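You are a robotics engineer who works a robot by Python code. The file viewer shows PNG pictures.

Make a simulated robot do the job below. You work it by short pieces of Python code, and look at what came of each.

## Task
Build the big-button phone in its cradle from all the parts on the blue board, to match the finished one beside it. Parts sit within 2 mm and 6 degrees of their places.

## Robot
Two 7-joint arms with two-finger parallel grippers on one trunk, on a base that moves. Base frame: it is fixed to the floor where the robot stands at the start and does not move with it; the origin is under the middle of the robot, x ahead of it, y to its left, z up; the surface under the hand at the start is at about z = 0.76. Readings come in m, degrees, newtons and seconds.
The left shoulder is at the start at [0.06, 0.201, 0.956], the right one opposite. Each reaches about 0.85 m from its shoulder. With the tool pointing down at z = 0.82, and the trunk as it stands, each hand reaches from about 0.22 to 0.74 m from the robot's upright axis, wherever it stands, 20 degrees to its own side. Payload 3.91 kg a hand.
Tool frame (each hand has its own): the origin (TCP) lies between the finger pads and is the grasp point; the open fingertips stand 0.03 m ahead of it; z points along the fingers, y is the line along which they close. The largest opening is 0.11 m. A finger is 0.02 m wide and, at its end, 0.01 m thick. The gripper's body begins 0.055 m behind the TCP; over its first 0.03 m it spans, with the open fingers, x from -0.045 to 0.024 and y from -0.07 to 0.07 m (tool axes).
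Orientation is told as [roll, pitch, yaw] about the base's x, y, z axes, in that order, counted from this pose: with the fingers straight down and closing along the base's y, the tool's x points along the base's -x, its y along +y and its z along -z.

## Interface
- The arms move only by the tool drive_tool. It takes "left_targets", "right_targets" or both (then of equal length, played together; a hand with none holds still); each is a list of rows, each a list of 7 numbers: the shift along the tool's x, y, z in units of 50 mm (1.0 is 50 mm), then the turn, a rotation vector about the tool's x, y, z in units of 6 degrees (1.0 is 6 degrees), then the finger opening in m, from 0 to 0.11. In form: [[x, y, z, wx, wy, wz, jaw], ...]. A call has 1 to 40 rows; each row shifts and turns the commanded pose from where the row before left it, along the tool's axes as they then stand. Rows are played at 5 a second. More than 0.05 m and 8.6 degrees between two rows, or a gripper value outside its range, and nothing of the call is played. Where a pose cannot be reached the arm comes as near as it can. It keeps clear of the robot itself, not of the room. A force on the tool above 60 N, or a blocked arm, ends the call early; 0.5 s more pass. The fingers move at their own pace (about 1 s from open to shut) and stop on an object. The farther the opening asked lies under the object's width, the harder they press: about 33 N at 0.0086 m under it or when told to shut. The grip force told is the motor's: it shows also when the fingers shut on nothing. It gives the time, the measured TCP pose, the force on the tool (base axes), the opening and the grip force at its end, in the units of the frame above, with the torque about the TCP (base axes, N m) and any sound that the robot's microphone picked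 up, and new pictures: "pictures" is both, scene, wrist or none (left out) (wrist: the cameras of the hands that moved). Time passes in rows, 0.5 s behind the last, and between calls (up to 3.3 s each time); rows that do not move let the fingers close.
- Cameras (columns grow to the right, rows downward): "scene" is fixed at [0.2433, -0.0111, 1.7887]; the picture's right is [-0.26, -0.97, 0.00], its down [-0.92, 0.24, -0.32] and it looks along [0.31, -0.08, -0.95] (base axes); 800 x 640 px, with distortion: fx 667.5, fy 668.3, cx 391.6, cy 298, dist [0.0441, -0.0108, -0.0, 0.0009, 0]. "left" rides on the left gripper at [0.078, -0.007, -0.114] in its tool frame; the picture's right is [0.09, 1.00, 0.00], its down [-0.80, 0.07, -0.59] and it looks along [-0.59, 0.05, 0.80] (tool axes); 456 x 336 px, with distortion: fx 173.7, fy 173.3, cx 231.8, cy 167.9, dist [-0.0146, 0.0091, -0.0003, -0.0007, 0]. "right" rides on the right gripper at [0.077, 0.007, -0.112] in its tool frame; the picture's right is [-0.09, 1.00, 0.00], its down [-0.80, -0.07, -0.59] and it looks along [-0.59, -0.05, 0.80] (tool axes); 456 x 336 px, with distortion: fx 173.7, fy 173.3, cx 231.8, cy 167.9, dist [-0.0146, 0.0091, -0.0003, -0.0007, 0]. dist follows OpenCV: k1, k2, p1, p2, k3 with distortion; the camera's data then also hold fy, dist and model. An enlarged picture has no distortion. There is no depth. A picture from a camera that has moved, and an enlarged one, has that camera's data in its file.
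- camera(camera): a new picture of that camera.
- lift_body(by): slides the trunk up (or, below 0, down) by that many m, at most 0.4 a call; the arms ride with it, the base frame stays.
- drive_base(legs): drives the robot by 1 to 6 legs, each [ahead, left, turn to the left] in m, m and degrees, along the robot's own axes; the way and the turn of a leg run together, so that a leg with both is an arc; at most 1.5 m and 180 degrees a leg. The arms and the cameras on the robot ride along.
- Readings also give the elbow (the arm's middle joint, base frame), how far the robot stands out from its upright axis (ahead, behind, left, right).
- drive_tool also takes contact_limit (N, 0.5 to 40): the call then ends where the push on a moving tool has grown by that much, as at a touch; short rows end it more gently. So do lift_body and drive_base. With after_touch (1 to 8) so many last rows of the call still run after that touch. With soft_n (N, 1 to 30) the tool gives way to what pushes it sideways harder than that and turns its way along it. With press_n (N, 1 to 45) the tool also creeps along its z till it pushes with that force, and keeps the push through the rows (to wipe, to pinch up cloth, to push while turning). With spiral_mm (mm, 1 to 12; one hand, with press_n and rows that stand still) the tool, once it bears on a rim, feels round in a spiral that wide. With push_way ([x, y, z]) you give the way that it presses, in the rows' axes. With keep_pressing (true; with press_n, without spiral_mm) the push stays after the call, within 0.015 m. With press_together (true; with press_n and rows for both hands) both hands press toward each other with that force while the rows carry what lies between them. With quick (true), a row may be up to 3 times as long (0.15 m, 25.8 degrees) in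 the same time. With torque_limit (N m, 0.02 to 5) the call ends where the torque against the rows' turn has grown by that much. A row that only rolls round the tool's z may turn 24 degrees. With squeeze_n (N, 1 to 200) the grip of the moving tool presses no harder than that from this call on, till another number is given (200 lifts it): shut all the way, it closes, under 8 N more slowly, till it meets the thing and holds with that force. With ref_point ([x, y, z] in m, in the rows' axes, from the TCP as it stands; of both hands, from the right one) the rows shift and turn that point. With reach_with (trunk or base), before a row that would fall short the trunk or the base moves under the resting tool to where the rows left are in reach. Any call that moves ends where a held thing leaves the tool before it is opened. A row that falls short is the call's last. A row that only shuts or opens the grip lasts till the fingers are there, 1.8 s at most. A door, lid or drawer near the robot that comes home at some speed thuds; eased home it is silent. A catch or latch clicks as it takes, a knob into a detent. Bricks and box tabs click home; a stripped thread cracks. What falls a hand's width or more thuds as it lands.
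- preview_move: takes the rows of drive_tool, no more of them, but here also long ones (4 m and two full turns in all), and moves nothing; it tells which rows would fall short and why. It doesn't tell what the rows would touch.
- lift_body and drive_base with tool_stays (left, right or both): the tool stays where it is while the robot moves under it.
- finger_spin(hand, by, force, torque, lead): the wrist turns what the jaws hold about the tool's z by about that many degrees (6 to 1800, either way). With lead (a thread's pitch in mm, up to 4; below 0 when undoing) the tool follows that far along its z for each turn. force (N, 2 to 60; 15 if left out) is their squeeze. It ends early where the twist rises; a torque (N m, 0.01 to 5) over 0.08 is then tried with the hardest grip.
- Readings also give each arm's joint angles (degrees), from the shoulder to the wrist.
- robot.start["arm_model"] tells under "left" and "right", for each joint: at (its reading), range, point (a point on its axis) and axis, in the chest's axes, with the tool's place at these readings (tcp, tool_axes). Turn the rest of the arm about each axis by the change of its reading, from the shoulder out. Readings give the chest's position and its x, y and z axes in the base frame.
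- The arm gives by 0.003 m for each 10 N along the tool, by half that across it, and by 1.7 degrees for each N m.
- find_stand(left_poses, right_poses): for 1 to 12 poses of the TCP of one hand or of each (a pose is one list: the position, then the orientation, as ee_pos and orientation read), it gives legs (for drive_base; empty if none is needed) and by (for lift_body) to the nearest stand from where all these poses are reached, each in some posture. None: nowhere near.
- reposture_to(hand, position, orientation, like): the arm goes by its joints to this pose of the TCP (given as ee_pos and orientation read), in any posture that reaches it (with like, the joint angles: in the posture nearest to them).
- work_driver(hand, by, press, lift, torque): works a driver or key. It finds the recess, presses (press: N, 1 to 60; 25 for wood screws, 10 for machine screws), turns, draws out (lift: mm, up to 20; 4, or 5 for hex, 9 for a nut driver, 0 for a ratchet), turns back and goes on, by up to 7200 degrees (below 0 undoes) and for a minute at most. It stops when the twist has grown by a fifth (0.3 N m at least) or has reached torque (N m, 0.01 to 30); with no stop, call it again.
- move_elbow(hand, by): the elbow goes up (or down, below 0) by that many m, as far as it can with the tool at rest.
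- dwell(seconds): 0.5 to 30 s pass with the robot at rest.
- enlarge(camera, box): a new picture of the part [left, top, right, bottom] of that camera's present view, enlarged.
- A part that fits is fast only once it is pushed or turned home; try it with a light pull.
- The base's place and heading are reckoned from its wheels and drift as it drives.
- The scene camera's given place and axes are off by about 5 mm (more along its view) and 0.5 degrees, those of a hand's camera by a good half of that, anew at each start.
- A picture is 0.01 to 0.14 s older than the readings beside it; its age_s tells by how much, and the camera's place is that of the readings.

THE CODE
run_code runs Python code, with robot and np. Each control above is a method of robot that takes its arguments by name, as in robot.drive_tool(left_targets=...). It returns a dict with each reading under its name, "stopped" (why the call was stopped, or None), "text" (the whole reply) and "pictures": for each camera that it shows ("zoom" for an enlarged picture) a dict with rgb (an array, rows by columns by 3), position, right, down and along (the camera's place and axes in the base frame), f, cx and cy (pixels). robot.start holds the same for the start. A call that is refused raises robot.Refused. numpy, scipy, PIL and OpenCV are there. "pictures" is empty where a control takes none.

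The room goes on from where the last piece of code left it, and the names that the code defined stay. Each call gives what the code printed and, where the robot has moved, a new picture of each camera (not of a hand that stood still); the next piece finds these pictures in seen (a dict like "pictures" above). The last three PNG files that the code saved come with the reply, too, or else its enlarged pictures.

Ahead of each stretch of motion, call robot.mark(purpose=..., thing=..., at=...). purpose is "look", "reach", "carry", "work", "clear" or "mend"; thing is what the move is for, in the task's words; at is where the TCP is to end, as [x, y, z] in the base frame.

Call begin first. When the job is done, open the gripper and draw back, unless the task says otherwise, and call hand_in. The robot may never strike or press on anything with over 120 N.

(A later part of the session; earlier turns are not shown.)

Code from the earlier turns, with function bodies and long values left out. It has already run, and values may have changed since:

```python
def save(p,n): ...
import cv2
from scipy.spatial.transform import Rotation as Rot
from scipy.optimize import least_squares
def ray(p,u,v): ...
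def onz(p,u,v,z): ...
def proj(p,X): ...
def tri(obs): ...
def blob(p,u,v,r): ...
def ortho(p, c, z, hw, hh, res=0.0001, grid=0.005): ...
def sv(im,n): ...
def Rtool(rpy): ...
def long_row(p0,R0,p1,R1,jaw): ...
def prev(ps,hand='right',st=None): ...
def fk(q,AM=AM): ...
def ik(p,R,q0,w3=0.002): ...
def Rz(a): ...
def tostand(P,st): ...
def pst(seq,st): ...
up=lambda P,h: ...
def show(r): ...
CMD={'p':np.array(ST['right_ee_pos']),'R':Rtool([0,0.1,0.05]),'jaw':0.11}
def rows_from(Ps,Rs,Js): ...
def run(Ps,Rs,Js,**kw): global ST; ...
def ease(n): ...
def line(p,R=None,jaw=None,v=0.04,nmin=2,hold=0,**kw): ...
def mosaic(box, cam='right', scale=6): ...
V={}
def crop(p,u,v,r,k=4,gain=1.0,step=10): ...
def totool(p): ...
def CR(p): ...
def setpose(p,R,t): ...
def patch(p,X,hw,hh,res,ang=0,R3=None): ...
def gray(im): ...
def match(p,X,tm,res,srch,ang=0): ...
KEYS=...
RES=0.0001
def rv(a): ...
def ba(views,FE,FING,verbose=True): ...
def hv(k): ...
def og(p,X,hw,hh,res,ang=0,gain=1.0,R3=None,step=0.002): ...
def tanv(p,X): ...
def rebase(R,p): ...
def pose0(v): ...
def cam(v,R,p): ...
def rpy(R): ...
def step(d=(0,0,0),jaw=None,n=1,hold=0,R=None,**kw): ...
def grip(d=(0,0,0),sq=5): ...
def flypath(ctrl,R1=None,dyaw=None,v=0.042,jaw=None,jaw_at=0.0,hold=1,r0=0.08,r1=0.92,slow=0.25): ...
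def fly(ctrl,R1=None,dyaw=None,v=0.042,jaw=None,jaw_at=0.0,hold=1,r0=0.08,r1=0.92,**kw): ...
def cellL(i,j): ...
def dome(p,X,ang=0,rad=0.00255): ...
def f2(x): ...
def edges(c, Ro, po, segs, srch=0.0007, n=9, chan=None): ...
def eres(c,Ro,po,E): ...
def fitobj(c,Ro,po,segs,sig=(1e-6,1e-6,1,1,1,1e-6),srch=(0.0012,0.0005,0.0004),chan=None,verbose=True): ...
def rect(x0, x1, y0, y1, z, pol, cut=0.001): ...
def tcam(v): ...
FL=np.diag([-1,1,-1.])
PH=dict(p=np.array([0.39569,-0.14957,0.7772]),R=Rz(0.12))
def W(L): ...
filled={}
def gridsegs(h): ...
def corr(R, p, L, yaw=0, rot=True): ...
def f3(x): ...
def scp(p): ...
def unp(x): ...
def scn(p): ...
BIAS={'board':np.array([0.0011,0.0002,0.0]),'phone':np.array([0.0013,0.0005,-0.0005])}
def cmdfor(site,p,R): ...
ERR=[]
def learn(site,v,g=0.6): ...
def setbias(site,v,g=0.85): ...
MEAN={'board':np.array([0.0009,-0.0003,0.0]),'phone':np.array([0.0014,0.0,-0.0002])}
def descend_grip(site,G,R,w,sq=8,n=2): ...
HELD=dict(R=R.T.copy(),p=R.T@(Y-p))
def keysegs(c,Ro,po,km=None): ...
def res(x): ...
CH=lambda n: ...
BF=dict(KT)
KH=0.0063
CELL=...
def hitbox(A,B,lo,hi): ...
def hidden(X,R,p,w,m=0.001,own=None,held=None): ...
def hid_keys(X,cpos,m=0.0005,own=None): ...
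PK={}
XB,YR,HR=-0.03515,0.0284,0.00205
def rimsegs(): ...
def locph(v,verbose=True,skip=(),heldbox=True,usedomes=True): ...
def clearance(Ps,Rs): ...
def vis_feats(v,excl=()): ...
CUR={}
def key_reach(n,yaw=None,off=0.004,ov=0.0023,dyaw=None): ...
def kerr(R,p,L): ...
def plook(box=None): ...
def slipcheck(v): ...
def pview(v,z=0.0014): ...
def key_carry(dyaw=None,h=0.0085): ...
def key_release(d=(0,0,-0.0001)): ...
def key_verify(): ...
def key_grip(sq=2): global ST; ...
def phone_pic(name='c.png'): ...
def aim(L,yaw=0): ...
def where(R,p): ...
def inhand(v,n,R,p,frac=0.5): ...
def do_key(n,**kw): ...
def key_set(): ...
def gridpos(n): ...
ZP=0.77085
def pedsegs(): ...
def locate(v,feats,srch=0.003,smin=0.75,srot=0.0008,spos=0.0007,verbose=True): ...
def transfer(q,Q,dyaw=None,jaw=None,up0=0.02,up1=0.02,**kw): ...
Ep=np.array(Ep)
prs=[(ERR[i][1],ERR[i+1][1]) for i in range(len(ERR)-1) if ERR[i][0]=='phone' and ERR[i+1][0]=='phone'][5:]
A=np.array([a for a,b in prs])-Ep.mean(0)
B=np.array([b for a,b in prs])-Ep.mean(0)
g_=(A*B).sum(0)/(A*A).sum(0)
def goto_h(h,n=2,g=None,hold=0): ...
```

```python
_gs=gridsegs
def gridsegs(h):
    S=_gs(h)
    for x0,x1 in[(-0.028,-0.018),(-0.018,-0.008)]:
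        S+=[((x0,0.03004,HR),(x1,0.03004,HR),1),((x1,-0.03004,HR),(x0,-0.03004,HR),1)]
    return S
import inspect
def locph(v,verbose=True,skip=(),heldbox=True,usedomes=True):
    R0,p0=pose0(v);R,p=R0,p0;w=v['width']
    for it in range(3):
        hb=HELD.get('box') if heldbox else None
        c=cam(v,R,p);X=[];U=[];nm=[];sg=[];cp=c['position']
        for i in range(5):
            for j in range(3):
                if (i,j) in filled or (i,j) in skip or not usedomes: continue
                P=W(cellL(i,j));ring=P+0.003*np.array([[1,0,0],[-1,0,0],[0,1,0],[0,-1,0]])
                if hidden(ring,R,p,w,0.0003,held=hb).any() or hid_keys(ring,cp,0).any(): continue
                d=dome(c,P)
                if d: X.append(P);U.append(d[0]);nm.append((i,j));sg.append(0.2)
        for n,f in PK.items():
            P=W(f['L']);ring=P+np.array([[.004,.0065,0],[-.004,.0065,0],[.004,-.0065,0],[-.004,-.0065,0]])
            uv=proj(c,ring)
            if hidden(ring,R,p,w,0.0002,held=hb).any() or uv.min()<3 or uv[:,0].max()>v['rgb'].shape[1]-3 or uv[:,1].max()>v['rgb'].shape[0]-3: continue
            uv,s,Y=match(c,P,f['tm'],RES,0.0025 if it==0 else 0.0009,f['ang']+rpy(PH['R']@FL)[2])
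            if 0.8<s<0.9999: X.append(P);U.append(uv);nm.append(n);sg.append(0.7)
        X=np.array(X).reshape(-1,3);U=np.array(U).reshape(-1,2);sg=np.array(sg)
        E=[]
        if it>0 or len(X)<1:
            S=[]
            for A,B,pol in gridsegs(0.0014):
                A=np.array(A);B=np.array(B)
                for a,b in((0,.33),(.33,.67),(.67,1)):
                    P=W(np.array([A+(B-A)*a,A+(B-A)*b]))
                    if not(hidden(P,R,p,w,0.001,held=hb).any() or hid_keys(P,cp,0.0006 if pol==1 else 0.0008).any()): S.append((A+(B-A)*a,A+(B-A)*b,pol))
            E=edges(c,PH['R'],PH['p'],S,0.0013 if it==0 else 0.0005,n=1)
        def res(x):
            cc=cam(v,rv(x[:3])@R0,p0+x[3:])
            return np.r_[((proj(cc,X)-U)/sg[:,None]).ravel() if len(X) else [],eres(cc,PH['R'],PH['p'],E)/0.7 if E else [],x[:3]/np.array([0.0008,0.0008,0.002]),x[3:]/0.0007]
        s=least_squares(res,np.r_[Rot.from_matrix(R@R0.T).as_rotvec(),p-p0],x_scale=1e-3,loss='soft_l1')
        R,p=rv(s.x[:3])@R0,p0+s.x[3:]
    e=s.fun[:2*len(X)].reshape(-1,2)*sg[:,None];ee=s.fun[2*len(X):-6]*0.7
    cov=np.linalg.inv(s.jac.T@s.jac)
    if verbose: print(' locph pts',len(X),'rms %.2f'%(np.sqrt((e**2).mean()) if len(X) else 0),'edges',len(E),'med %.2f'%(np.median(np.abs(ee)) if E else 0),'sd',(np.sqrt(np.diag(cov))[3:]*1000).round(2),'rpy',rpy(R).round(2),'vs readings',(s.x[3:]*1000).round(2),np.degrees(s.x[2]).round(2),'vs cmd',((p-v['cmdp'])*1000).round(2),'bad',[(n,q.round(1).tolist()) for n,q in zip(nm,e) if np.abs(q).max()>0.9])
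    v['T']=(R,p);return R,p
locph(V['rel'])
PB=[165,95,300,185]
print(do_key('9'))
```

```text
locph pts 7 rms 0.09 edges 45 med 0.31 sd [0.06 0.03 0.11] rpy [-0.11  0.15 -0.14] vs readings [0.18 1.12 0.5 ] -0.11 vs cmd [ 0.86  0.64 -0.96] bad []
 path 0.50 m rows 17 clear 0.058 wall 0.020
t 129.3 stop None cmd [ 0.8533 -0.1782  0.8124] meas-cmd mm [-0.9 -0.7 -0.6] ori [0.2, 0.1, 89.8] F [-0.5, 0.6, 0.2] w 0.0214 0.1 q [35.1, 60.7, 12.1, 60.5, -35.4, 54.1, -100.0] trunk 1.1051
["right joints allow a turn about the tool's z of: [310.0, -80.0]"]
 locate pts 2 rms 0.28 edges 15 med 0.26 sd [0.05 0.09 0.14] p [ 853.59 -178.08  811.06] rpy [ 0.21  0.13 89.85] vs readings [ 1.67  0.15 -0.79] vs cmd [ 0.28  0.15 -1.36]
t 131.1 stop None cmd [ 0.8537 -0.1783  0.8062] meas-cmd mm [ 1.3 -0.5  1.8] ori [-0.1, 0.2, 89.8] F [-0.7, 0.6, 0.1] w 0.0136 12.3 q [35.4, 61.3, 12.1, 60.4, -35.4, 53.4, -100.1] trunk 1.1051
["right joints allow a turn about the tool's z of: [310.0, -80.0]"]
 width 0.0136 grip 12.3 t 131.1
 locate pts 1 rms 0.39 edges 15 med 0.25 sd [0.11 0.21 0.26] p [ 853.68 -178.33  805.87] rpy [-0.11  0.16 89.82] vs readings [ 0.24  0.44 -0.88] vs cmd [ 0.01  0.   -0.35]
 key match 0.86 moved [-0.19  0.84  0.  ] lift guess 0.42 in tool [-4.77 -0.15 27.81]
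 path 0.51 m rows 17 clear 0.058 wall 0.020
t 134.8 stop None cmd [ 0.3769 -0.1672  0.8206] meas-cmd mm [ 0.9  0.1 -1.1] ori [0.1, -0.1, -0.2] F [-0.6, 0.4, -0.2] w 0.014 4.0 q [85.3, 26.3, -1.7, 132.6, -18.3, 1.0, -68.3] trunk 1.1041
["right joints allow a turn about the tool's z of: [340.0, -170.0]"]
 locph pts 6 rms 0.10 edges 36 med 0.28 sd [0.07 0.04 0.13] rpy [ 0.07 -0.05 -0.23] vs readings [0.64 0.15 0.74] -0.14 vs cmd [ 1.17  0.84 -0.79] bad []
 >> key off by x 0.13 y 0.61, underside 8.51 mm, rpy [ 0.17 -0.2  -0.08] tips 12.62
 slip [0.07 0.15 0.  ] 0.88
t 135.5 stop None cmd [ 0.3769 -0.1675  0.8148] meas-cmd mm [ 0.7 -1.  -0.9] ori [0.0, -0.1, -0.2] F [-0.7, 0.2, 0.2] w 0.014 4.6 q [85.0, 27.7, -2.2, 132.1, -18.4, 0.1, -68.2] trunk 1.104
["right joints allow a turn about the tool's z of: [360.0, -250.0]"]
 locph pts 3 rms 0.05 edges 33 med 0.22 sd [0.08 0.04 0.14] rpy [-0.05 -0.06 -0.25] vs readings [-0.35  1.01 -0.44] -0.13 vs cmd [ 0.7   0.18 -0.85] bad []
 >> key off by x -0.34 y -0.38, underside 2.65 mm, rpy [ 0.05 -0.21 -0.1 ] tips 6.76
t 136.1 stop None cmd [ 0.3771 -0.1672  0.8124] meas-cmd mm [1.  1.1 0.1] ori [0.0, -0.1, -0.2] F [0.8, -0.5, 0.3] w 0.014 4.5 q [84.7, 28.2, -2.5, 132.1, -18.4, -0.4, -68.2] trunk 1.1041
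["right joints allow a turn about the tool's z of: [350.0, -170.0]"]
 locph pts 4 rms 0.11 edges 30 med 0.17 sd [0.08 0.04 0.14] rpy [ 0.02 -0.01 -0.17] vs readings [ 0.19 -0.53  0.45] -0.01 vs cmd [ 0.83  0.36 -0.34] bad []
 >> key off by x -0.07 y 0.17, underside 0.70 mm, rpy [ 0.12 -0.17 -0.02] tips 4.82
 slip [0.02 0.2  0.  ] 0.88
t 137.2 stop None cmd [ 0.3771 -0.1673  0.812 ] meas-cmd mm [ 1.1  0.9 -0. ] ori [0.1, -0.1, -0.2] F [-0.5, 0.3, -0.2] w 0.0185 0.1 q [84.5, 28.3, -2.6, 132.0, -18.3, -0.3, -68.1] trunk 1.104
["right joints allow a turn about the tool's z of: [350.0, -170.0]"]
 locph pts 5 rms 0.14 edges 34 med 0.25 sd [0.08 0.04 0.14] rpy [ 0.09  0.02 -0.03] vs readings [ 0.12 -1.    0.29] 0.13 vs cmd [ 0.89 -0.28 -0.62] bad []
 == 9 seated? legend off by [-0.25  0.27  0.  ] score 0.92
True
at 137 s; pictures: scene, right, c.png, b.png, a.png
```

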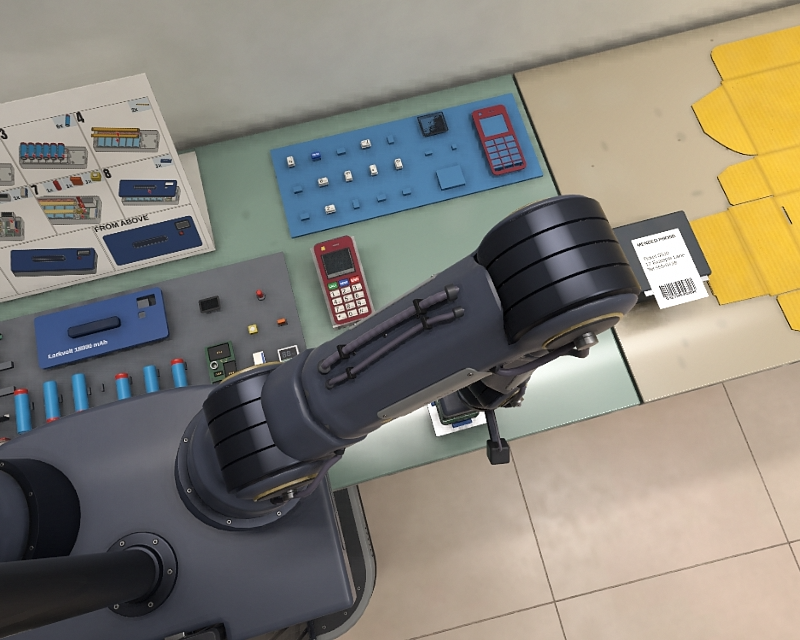

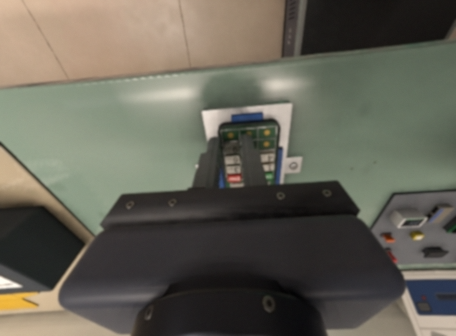

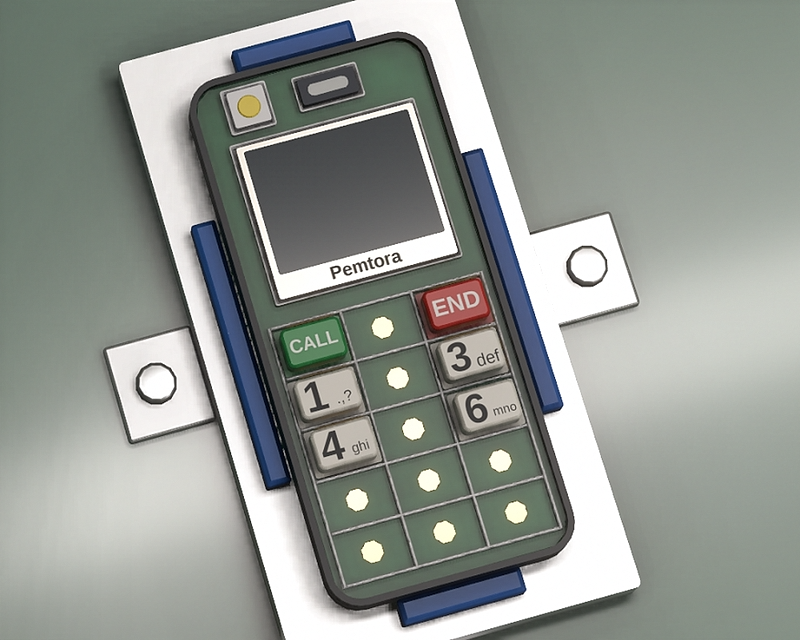

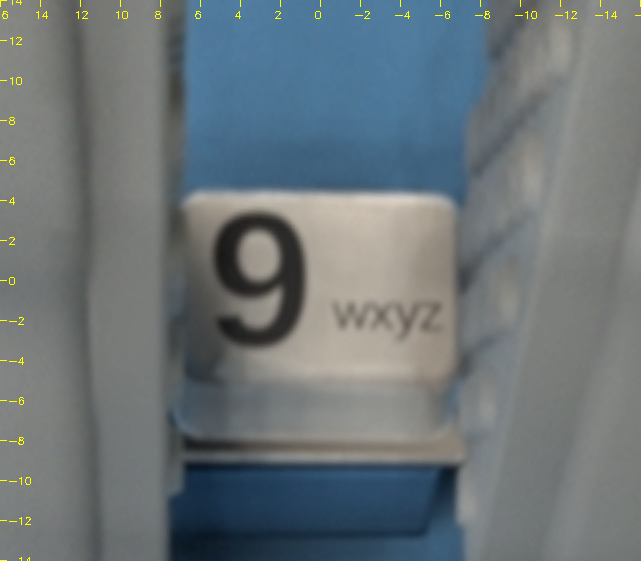

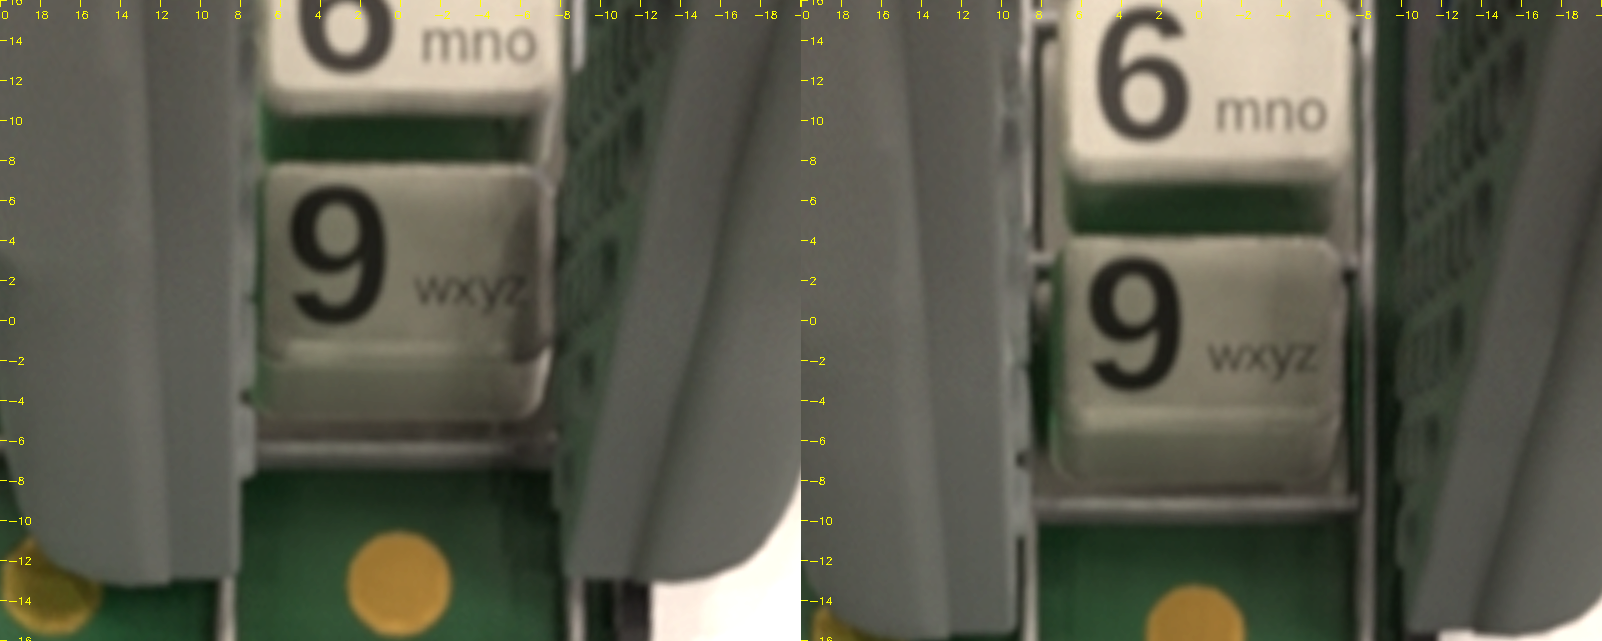

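```python
print(do_key('#'))
```

```text
path 0.56 m rows 18 clear 0.028 wall 0.020
t 141.3 stop None cmd [ 0.8528 -0.0026  0.8124] meas-cmd mm [-1.3  0.2 -0.4] ori [0.0, 0.3, 90.1] F [0.4, 0.1, 0.0] w 0.0214 0.0 q [15.0, 58.3, 3.9, 78.8, -34.7, 43.4, -77.5] trunk 1.1046
["right joints allow a turn about the tool's z of: [310.0, -110.0]"]
 locate pts 3 rms 0.21 edges 24 med 0.35 sd [0.04 0.06 0.11] p [852.05  -1.74 812.23] rpy [-0.    0.23 90.13] vs readings [1.   0.1  0.14] vs cmd [-0.73  0.84 -0.2 ]
t 142.4 stop None cmd [ 0.8538 -0.0032  0.8054] meas-cmd mm [-0.5  0.9 -0.6] ori [0.2, 0.1, 90.2] F [0.3, 0.3, -0.4] w 0.0139 5.2 q [15.2, 59.5, 3.8, 78.0, -34.7, 43.2, -77.7] trunk 1.1046
["right joints allow a turn about the tool's z of: [310.0, -110.0]"]
 width 0.0139 grip 5.2 t 142.4
 locate pts 2 rms 0.21 edges 24 med 0.36 sd [0.04 0.06 0.12] p [852.98  -1.77 804.52] rpy [ 0.22  0.1  90.18] vs readings [ 0.55  0.13 -0.44] vs cmd [-0.86  1.39 -0.89]
 key match 0.82 moved [-0.61  0.31  0.  ] lift guess 0.16 in tool [-3.46 -0.08 26.73]
 path 0.57 m rows 18 clear 0.029 wall 0.020
t 146.3 stop None cmd [ 0.3657 -0.1674  0.8195] meas-cmd mm [-0.6  0.1 -1.4] ori [0.1, 0.1, -0.2] F [-0.8, -0.3, 0.0] w 0.0144 4.0 q [89.2, 26.6, -0.1, 132.5, -16.6, 1.0, -72.6] trunk 1.1041
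["right joints allow a turn about the tool's z of: [360.0, -170.0]"]
 locph pts 4 rms 0.16 edges 20 med 0.23 sd [0.15 0.07 0.27] rpy [ 0.13  0.11 -0.07] vs readings [-0.26  0.87  0.55] 0.09 vs cmd [ 0.44  0.25 -1.14] bad []
 >> key off by x -0.70 y -0.09, underside 8.15 mm, rpy [-0.08  0.01  0.08] tips 11.18
 slip [0.02 0.09 0.  ] 0.88
t 147.0 stop None cmd [ 0.3659 -0.1673  0.8139] meas-cmd mm [-0.7 -0.2 -0.4] ori [0.1, 0.1, -0.3] F [-0.4, -0.5, 0.4] w 0.0144 4.2 q [88.7, 27.8, -0.7, 132.2, -16.6, 0.0, -72.5] trunk 1.104
["right joints allow a turn about the tool's z of: [360.0, -240.0]"]
 locph pts 3 rms 0.11 edges 17 med 0.30 sd [0.18 0.07 0.29] rpy [ 0.1   0.13 -0.1 ] vs readings [-0.32 -0.16  0.  ] 0.04 vs cmd [-0.24 -0.02 -0.62] bad []
 >> key off by x -1.14 y -0.35, underside 3.08 mm, rpy [-0.11  0.03  0.05] tips 6.11
t 147.5 stop None cmd [ 0.3662 -0.1672  0.813 ] meas-cmd mm [-1.2  0.7 -0.3] ori [0.1, 0.2, -0.3] F [-0.5, 0.5, -0.2] w 0.0144 4.1 q [88.4, 28.1, -1.0, 132.2, -16.6, -0.3, -72.4] trunk 1.104
["right joints allow a turn about the tool's z of: [360.0, -240.0]"]
 locph pts 4 rms 0.12 edges 17 med 0.29 sd [0.16 0.06 0.26] rpy [ 0.1   0.18 -0.09] vs readings [0.66 0.1  0.25] 0.05 vs cmd [ 0.16  0.55 -0.79] bad []
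 >> key off by x -0.54 y 0.35, underside 1.99 mm, rpy [-0.12  0.08  0.06] tips 5.03
t 148.2 stop None cmd [ 0.366  -0.1675  0.8112] meas-cmd mm [-0.1  1.2  0.2] ori [0.1, 0.1, -0.2] F [2.1, 0.0, 2.9] w 0.0145 4.0 q [88.6, 28.3, -0.8, 132.1, -16.6, -0.4, -72.4] trunk 1.1041
["right joints allow a turn about the tool's z of: [350.0, -240.0]"]
 locph pts 4 rms 0.11 edges 18 med 0.24 sd [0.16 0.06 0.25] rpy [ 0.12  0.09 -0.01] vs readings [ 0.64 -0.64  0.52] 0.11 vs cmd [ 0.71  0.64 -0.01] bad []
 >> key off by x -0.08 y 0.17, underside 0.97 mm, rpy [-0.1  -0.    0.14] tips 4.00
 slip [-0.15  0.09 -0.  ] 0.86
t 149.1 stop None cmd [ 0.3661 -0.1676  0.8106] meas-cmd mm [-1.7  0.3 -0.4] ori [0.1, 0.1, -0.3] F [0.5, -1.1, 0.7] w 0.0182 0.1 q [88.8, 28.5, -0.8, 132.0, -16.8, -0.5, -72.5] trunk 1.1041
["right joints allow a turn about the tool's z of: [350.0, -240.0]"]
 locph pts 3 rms 0.10 edges 18 med 0.22 sd [0.16 0.07 0.26] rpy [ 0.1   0.08 -0.06] vs readings [ 0.51 -0.45 -0.25] 0.12 vs cmd [-0.8   0.58 -0.54] bad []
 == # seated? legend off by [-0.16  0.06  0.  ] score 0.85
True
at 149 s; pictures: scene, right, c.png, b.png, a.png
```

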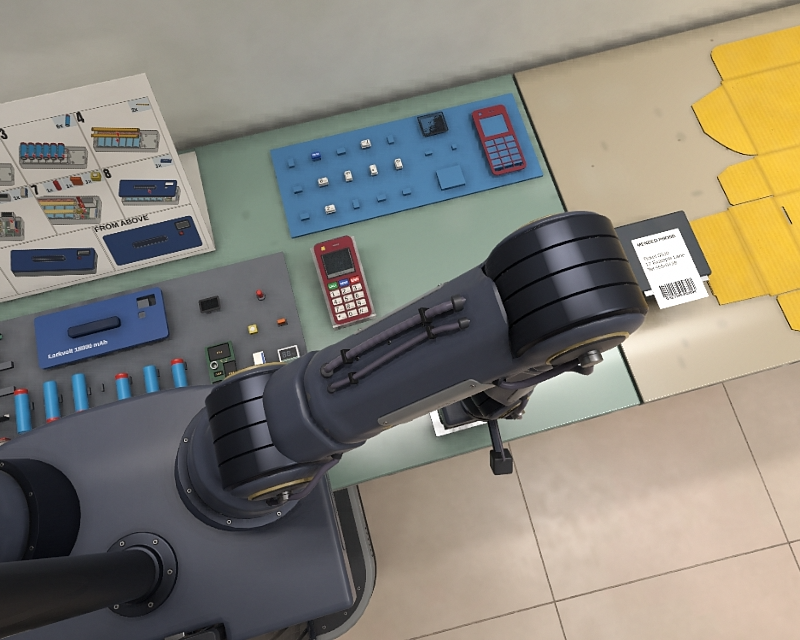

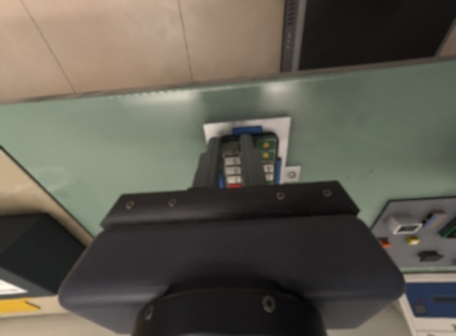

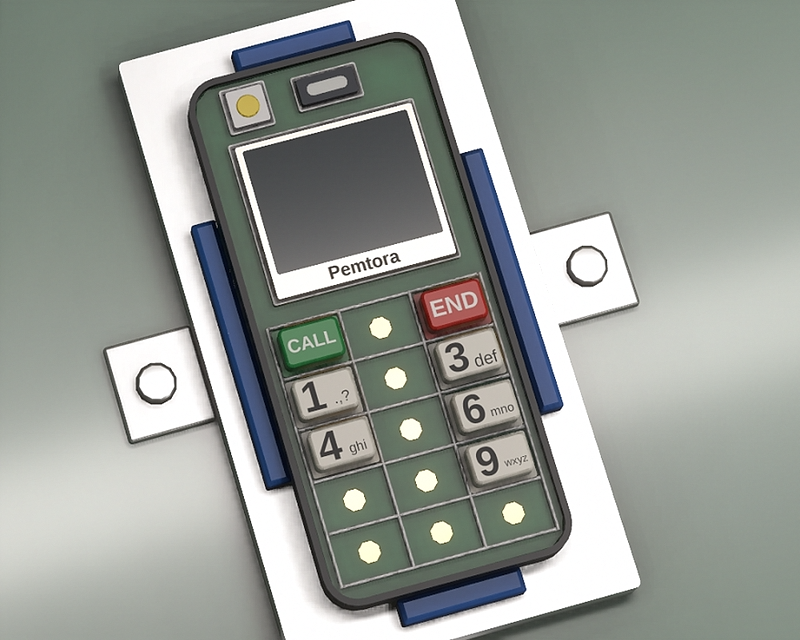

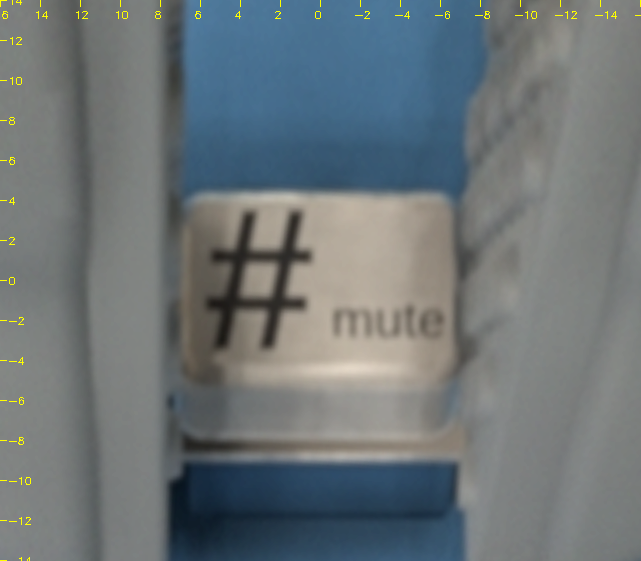

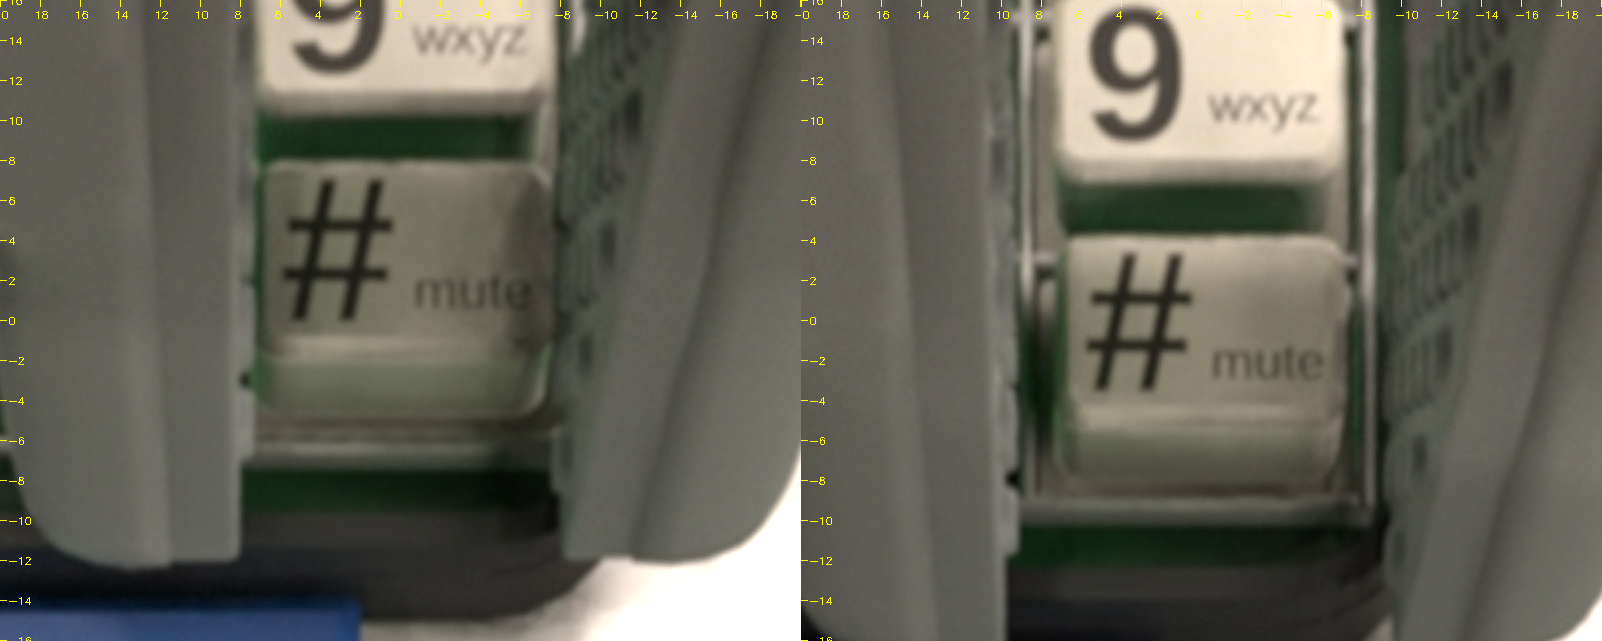

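```python
MEAN['phone']=np.array([0.0006,0.0003,-0.0007]);MEAN['board']=np.array([0.0003,0.0002,-0.0002])
ok=key_reach('7',yaw=0)
if ok:
    phone_pic();sv(key_grip(),'b.png');BF.pop('7')
    PB=[165,75,300,185]
    if CUR['ok']: print(key_carry(dyaw=-180,h=0.0095))
    sv(V['ph']['rgb'],'a.png')
```

```text
path 0.52 m rows 17 clear 0.043 wall 0.031
t 152.8 stop None cmd [ 0.8572 -0.1308  0.8128] meas-cmd mm [ 0.5  0.9 -0.8] ori [0.1, 0.0, -0.3] F [-0.1, -0.3, -0.2] w 0.0203 0.0 q [16.4, 60.1, -16.5, 66.4, -5.5, 46.3, -20.1] trunk 1.1049
["right joints allow a turn about the tool's z of: [220.0, -180.0]"]
 locate pts 4 rms 0.37 edges 24 med 0.27 sd [0.05 0.05 0.09] p [ 857.22 -129.46  811.73] rpy [ 0.08 -0.01 -0.19] vs readings [-0.89  0.89 -0.38] vs cmd [ 0.01  1.37 -1.1 ]
t 154.3 stop None cmd [ 0.8574 -0.1316  0.8061] meas-cmd mm [-1.2 -0.3 -0. ] ori [-0.3, -0.1, 0.3] F [0.1, 0.5, 0.4] w 0.0139 11.8 q [16.5, 60.9, -16.6, 66.2, -5.7, 45.5, -20.3] trunk 1.1048
["right joints allow a turn about the tool's z of: [220.0, -180.0]"]
 width 0.0139 grip 11.8 t 154.3
 locate pts 4 rms 0.43 edges 24 med 0.27 sd [0.04 0.05 0.07] p [ 857.42 -130.31  805.44] rpy [-0.35 -0.11  0.28] vs readings [ 0.06  1.05 -1.05] vs cmd [ 0.01  1.34 -0.71]
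 KEY NOT MATCHED
at 154 s; pictures: scene, right, c.png, b.png, a.png
```

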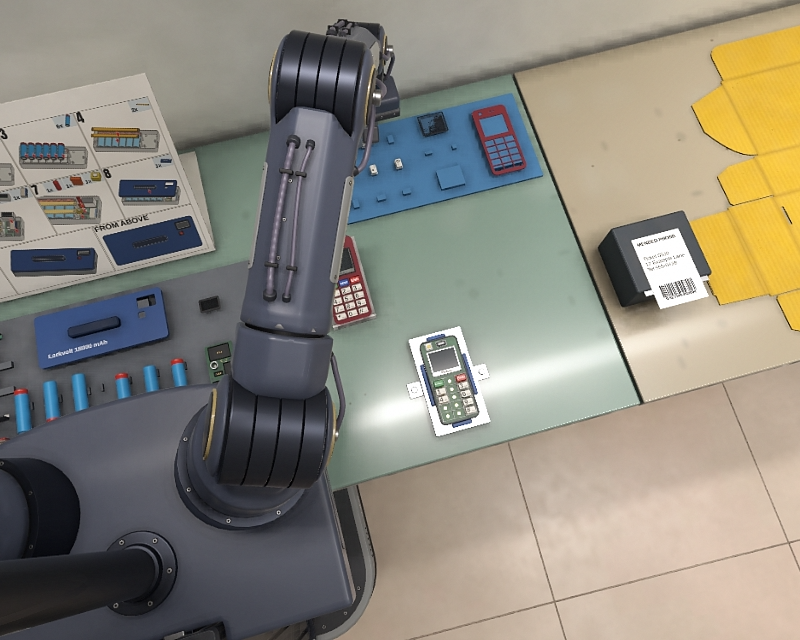

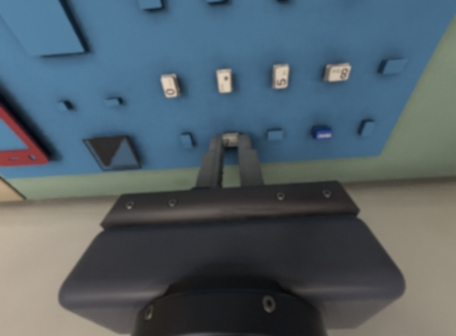

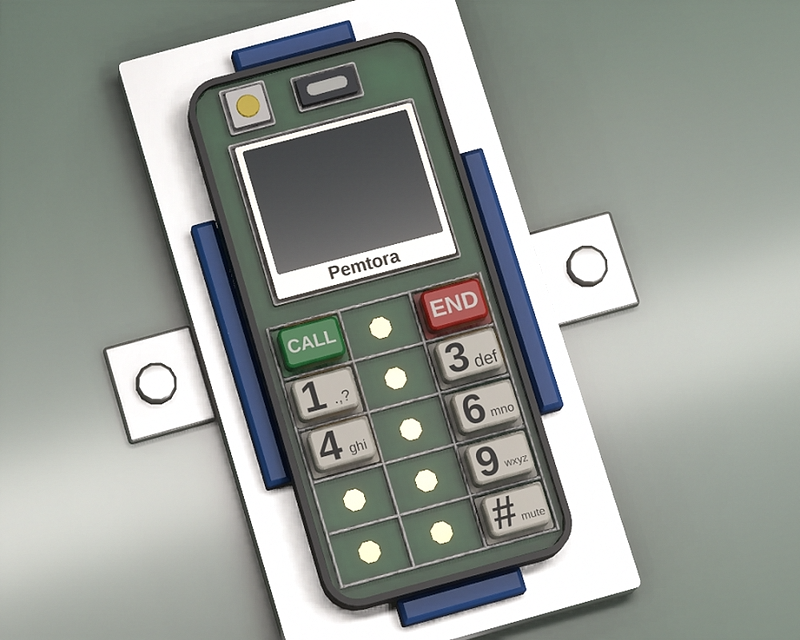

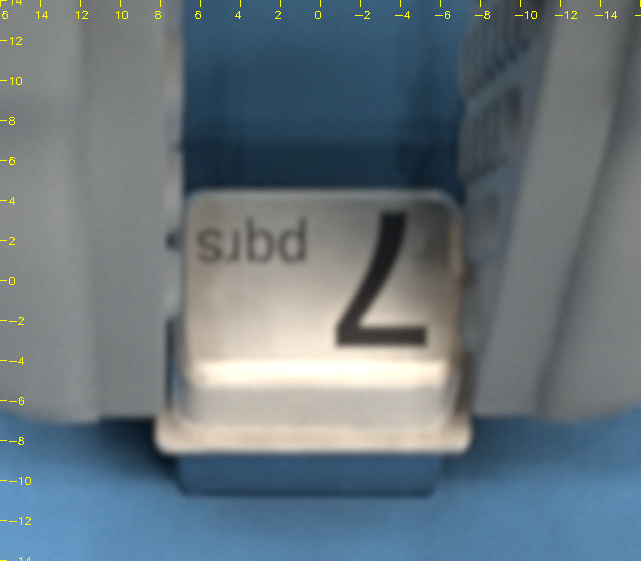

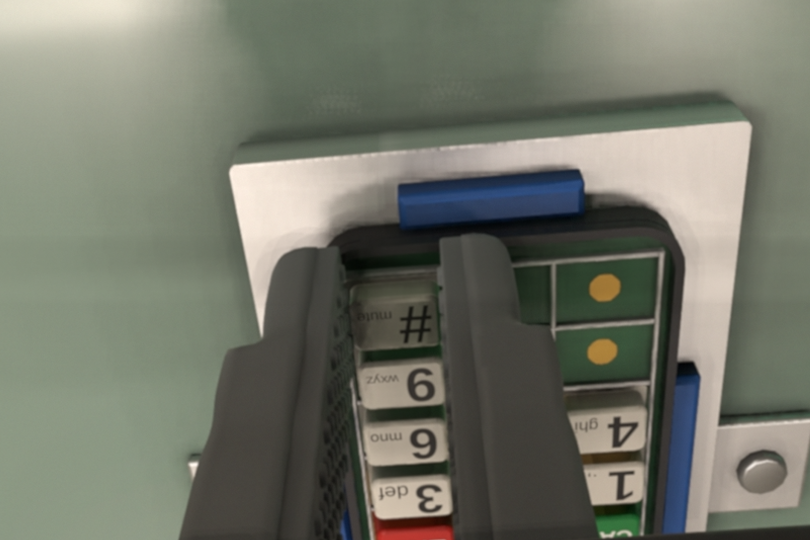

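```python
def match(p,X,tm,res,srch,ang=0):
    H,W_=tm.shape[:2]
    im,ok=patch(p,X,(W_//2)*res+srch,(H//2)*res+srch,res,ang)
    def hp(a):
        g=np.log(gray(a)+10);return (g-cv2.GaussianBlur(g,(0,0),6,borderType=cv2.BORDER_REPLICATE)).astype(np.float32)
    c=cv2.matchTemplate(hp(im),hp(tm)[2:-2,2:-2],cv2.TM_CCOEFF_NORMED)
    _,s,_,(j,i)=cv2.minMaxLoc(c)
    if not(0<i<c.shape[0]-1 and 0<j<c.shape[1]-1): return None,0,None
    dj=0.5*(c[i,j-1]-c[i,j+1])/(c[i,j-1]-2*c[i,j]+c[i,j+1]);di=0.5*(c[i-1,j]-c[i+1,j])/(c[i-1,j]-2*c[i,j]+c[i+1,j])
    d=np.array([-(i+di-(c.shape[0]-1)/2)*res,-(j+dj-(c.shape[1]-1)/2)*res,0])
    Y=np.array(X)+Rz(ang)@d
    return proj(p,Y)[0],s,Y
v=V['grip'];R,p=locate(v,vis_feats(v));inhand(v,'7',R,p)
if CUR['ok']: print(key_carry(dyaw=-180,h=0.0095))
sv(V['ph']['rgb'],'a.png')
```

```text
locate pts 4 rms 0.44 edges 24 med 0.27 sd [0.04 0.05 0.07] p [ 857.43 -130.31  805.44] rpy [-0.36 -0.11  0.28] vs readings [ 0.06  1.05 -1.05] vs cmd [ 0.02  1.34 -0.71]
 key match 0.96 moved [-0.02  0.05  0.  ] lift guess 0.00 in tool [ 4.   -0.07 27.81]
 path 0.51 m rows 32 clear 0.039 wall 0.031
t 161.0 stop None cmd [ 0.3783 -0.1326  0.8215] meas-cmd mm [-0.6  0.5 -0.7] ori [-0.3, 0.0, 179.9] F [-0.8, -0.1, 0.2] w 0.0144 4.2 q [98.1, 27.4, 13.2, 138.7, 51.6, -8.7, 40.3] trunk 1.1041
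["right joints allow a turn about the tool's z of: [160.0, -350.0]"]
 locph pts 10 rms 0.33 edges 48 med 0.37 sd [0.06 0.05 0.15] rpy [  -0.26   -0.03 -179.95] vs readings [ 1.07  1.01 -0.84] 0.05 vs cmd [-0.12  0.67 -1.7 ] bad []
 >> key off by x -0.68 y 0.34, underside 8.50 mm, rpy [-0.09 -0.08  0.2 ] tips 12.61
 slip [ 0.08  0.   -0.  ] 0.96
True
at 161 s; pictures: scene, right, a.png
```

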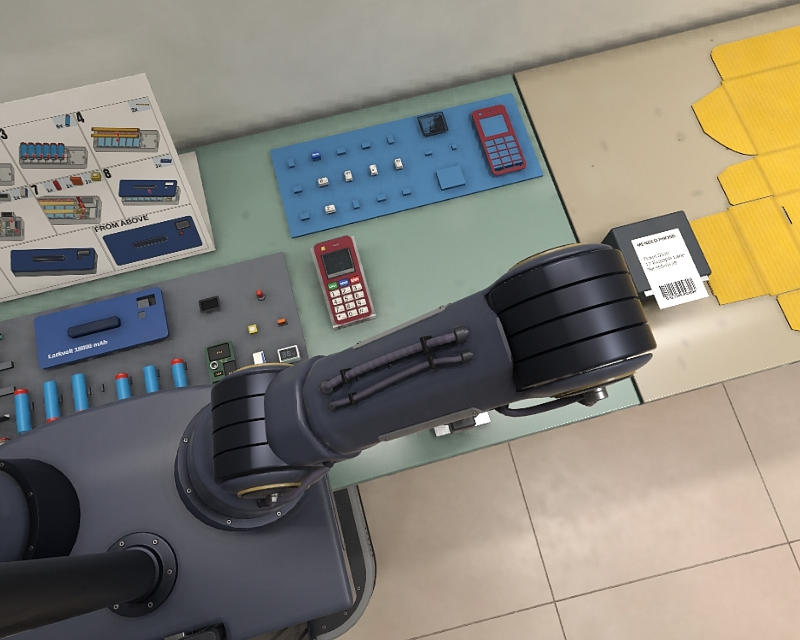

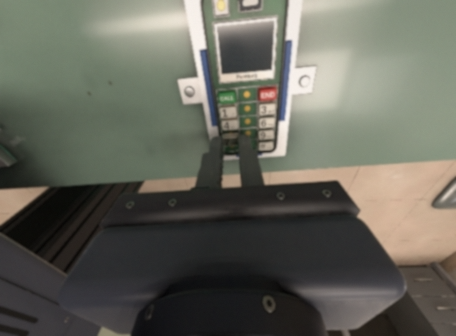

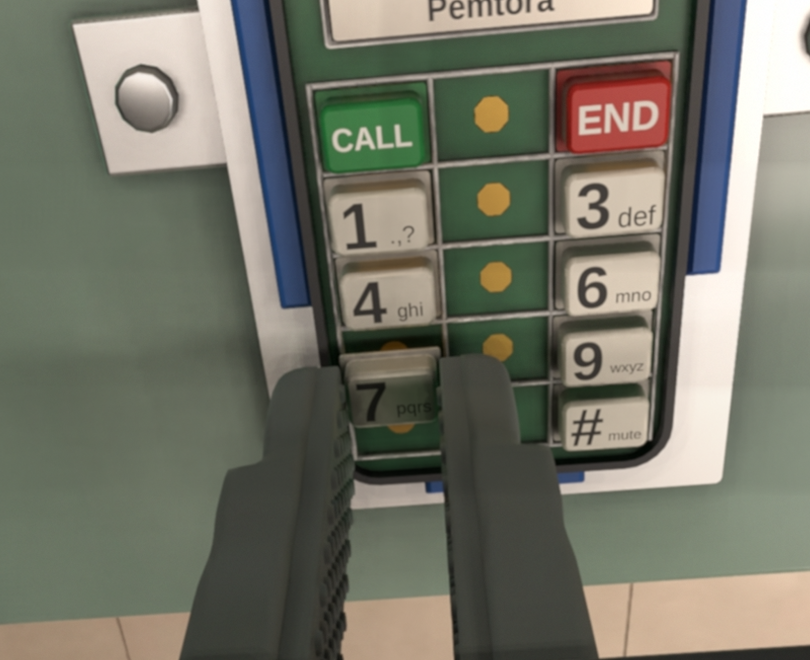

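```python
MEAN['phone']=np.array([0.0002,0.0004,-0.0009])
print(key_set())
```

```text
t 161.7 stop None cmd [ 0.3788 -0.1328  0.8154] meas-cmd mm [-1.1  1.1  0.2] ori [-0.3, 0.0, 179.9] F [-0.6, -0.7, 1.1] w 0.0144 3.9 q [98.9, 28.7, 14.3, 138.4, 50.7, -9.8, 41.0] trunk 1.1041
["right joints allow a turn about the tool's z of: [160.0, -350.0]"]
 locph pts 10 rms 0.38 edges 47 med 0.34 sd [0.06 0.04 0.14] rpy [  -0.33    0.05 -179.91] vs readings [ 2.06  0.49 -0.39] 0.1 vs cmd [ 0.24  0.87 -0.19] bad [('CALL', [-0.0, -0.9]), ('1', [-0.3, -0.9])]
 >> key off by x 0.23 y 0.34, underside 3.90 mm, rpy [-0.02 -0.16  0.24] tips 8.01
t 162.4 stop None cmd [ 0.3787 -0.1329  0.812 ] meas-cmd mm [-0.4  1.1 -1.2] ori [-0.3, 0.0, 179.9] F [-0.1, 0.5, 4.0] w 0.0145 3.9 q [100.0, 29.8, 15.4, 138.1, 49.7, -10.8, 41.6] trunk 1.1042
["right joints allow a turn about the tool's z of: [160.0, -350.0]"]
 locph pts 10 rms 0.39 edges 45 med 0.30 sd [0.06 0.04 0.14] rpy [  -0.24    0.02 -179.96] vs readings [0.71 0.22 0.61] 0.06 vs cmd [-0.01  0.86 -0.21] bad []
 >> key off by x -0.17 y 0.18, underside 0.47 mm, rpy [-0.12 -0.13  0.19] tips 4.58
 slip [ 0.02 -0.02  0.  ] 0.96
t 164.0 stop None cmd [ 0.3788 -0.133   0.8119] meas-cmd mm [-1.2 -0.9  0.5] ori [-0.4, 0.0, 179.9] F [-0.1, 0.5, 0.3] w 0.025 0.1 q [99.2, 29.8, 14.6, 137.9, 50.2, -10.5, 41.3] trunk 1.1041
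["right joints allow a turn about the tool's z of: [160.0, -350.0]"]
 locph pts 10 rms 0.46 edges 54 med 0.38 sd [0.05 0.04 0.11] rpy [ -0.35  -0.05 179.85] vs readings [ 1.79  1.26 -0.39] -0.08 vs cmd [-0.29  0.24 -0.61] bad [('CALL', [0.1, -1.0]), ('1', [-0.1, -1.0])]
 == 7 seated? legend off by [-0.28  0.29  0.  ] score 0.97
True
at 164 s; pictures: scene, right, a.png
```

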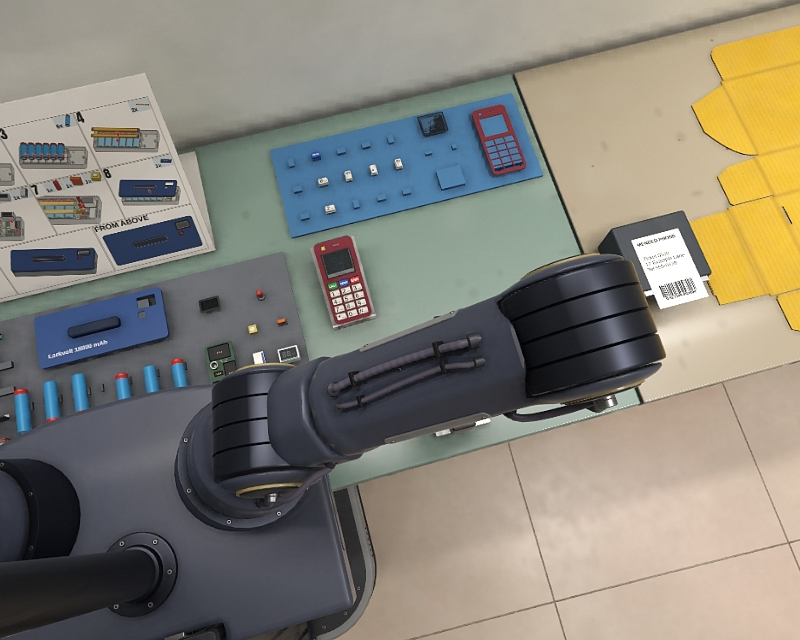

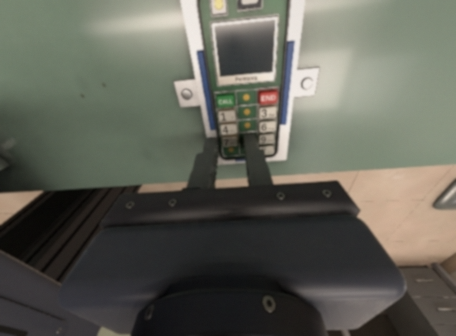

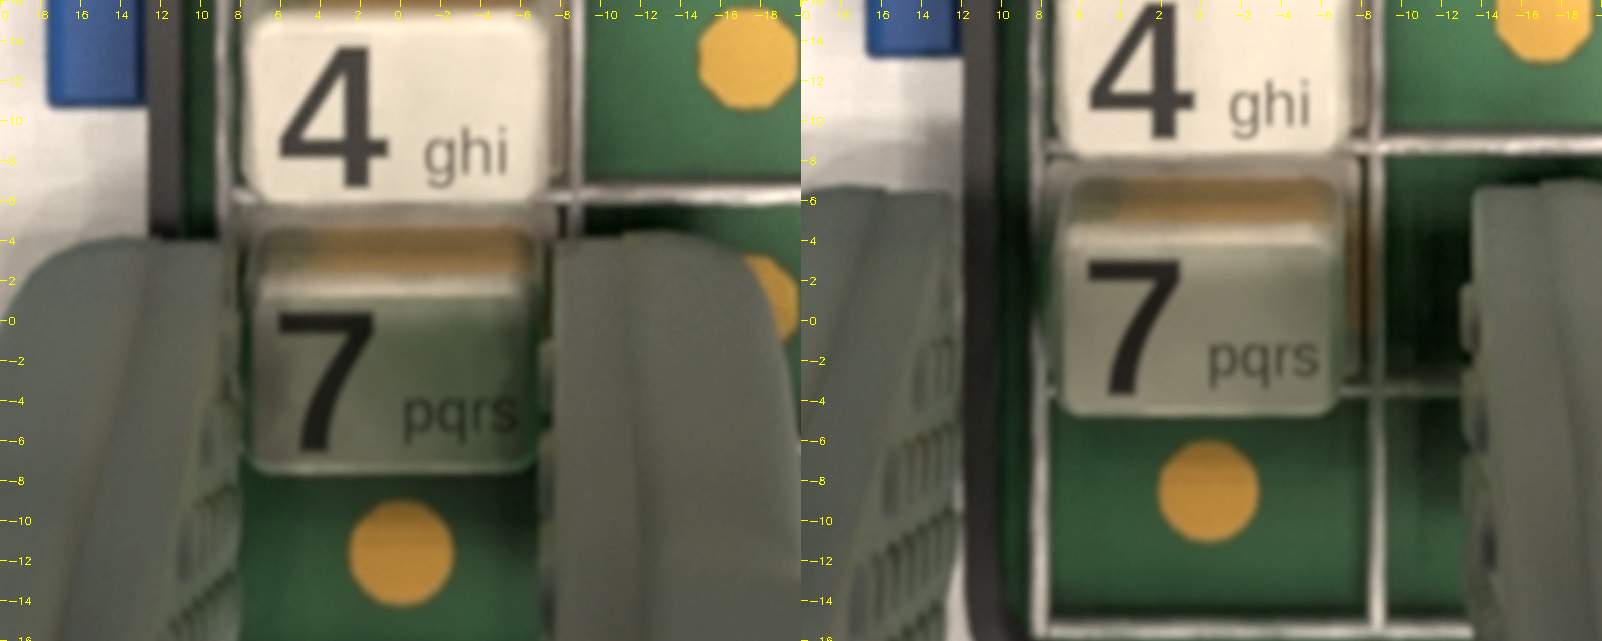

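```python
ok=key_reach('*',yaw=-90,dyaw=90)
if ok:
    phone_pic();sv(key_grip(),'b.png');BF.pop('*')
    if CUR['ok']: print(key_carry(dyaw=-90,h=0.0095) and key_set())
```

```text
path 0.46 m rows 16 clear 0.033 wall 0.072
t 168.1 stop None cmd [ 0.8013 -0.1348  0.8128] meas-cmd mm [ 1.1 -0.1 -1.3] ori [-0.3, -0.1, -90.1] F [0.2, 0.4, 0.0] w 0.0207 0.0 q [4.6, 59.5, -39.8, 80.5, 23.9, 40.0, 47.7] trunk 1.1041
["right joints allow a turn about the tool's z of: [150.0, -270.0]"]
 locate pts 3 rms 0.24 edges 54 med 0.23 sd [0.04 0.04 0.07] p [ 801.78 -133.64  812.  ] rpy [ -0.23  -0.15 -90.04] vs readings [-0.43  1.85 -0.02] vs cmd [ 0.49  1.2  -0.83]
t 170.0 stop None cmd [ 0.8012 -0.1355  0.806 ] meas-cmd mm [ 1.  -0.3  0.1] ori [0.0, -0.3, -90.2] F [0.4, -0.6, -0.3] w 0.0139 4.1 q [5.3, 60.2, -39.3, 80.3, 24.2, 39.2, 47.5] trunk 1.1041
["right joints allow a turn about the tool's z of: [150.0, -270.0]"]
 width 0.0139 grip 4.1 t 170.0
 locate pts 2 rms 0.28 edges 57 med 0.22 sd [0.04 0.04 0.06] p [ 801.33 -134.23  805.23] rpy [  0.03  -0.21 -90.13] vs readings [-0.69  1.79  0.28] vs cmd [ 0.17  1.32 -0.73]
 key match 0.95 moved [ 0.06 -0.53  0.  ] lift guess 0.26 in tool [ 3.3   0.31 27.33]
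 path 0.47 m rows 16 clear 0.034 wall 0.072
t 170.8 stop stopped in row 2 (right hand): the held thing left the tool; the commanded pose is now the measured one cmd [ 0.801  -0.1358  0.8084] meas-cmd mm [0. 0. 0.] ori [-0.2, -0.1, -90.3] F [1.5, 0.9, 2.1] w 0.0115 1.4 q [5.2, 59.8, -39.4, 80.4, 24.1, 39.6, 47.5] trunk 1.1042
["right joints allow a turn about the tool's z of: [150.0, -270.0]", 'stopped in row 2 (right hand): the held thing left the tool; the commanded pose is now the measured one']
 locph pts 0 rms 0.00 edges 0 med 0.00 sd [0.7 0.7 0.7] rpy [ -0.02  -0.07 -90.16] vs readings [0. 0. 0.] 0.0 vs cmd [-0.43 -0.02 -0.04] bad []
 >> key off by x 430.18 y 0.57, underside -2.47 mm, rpy [ 0.05 -0.14 89.98] tips 1.16
 slip [ 2.3  -0.81 -0.  ] 0.82
False
at 171 s; pictures: scene, right, c.png, b.png
```

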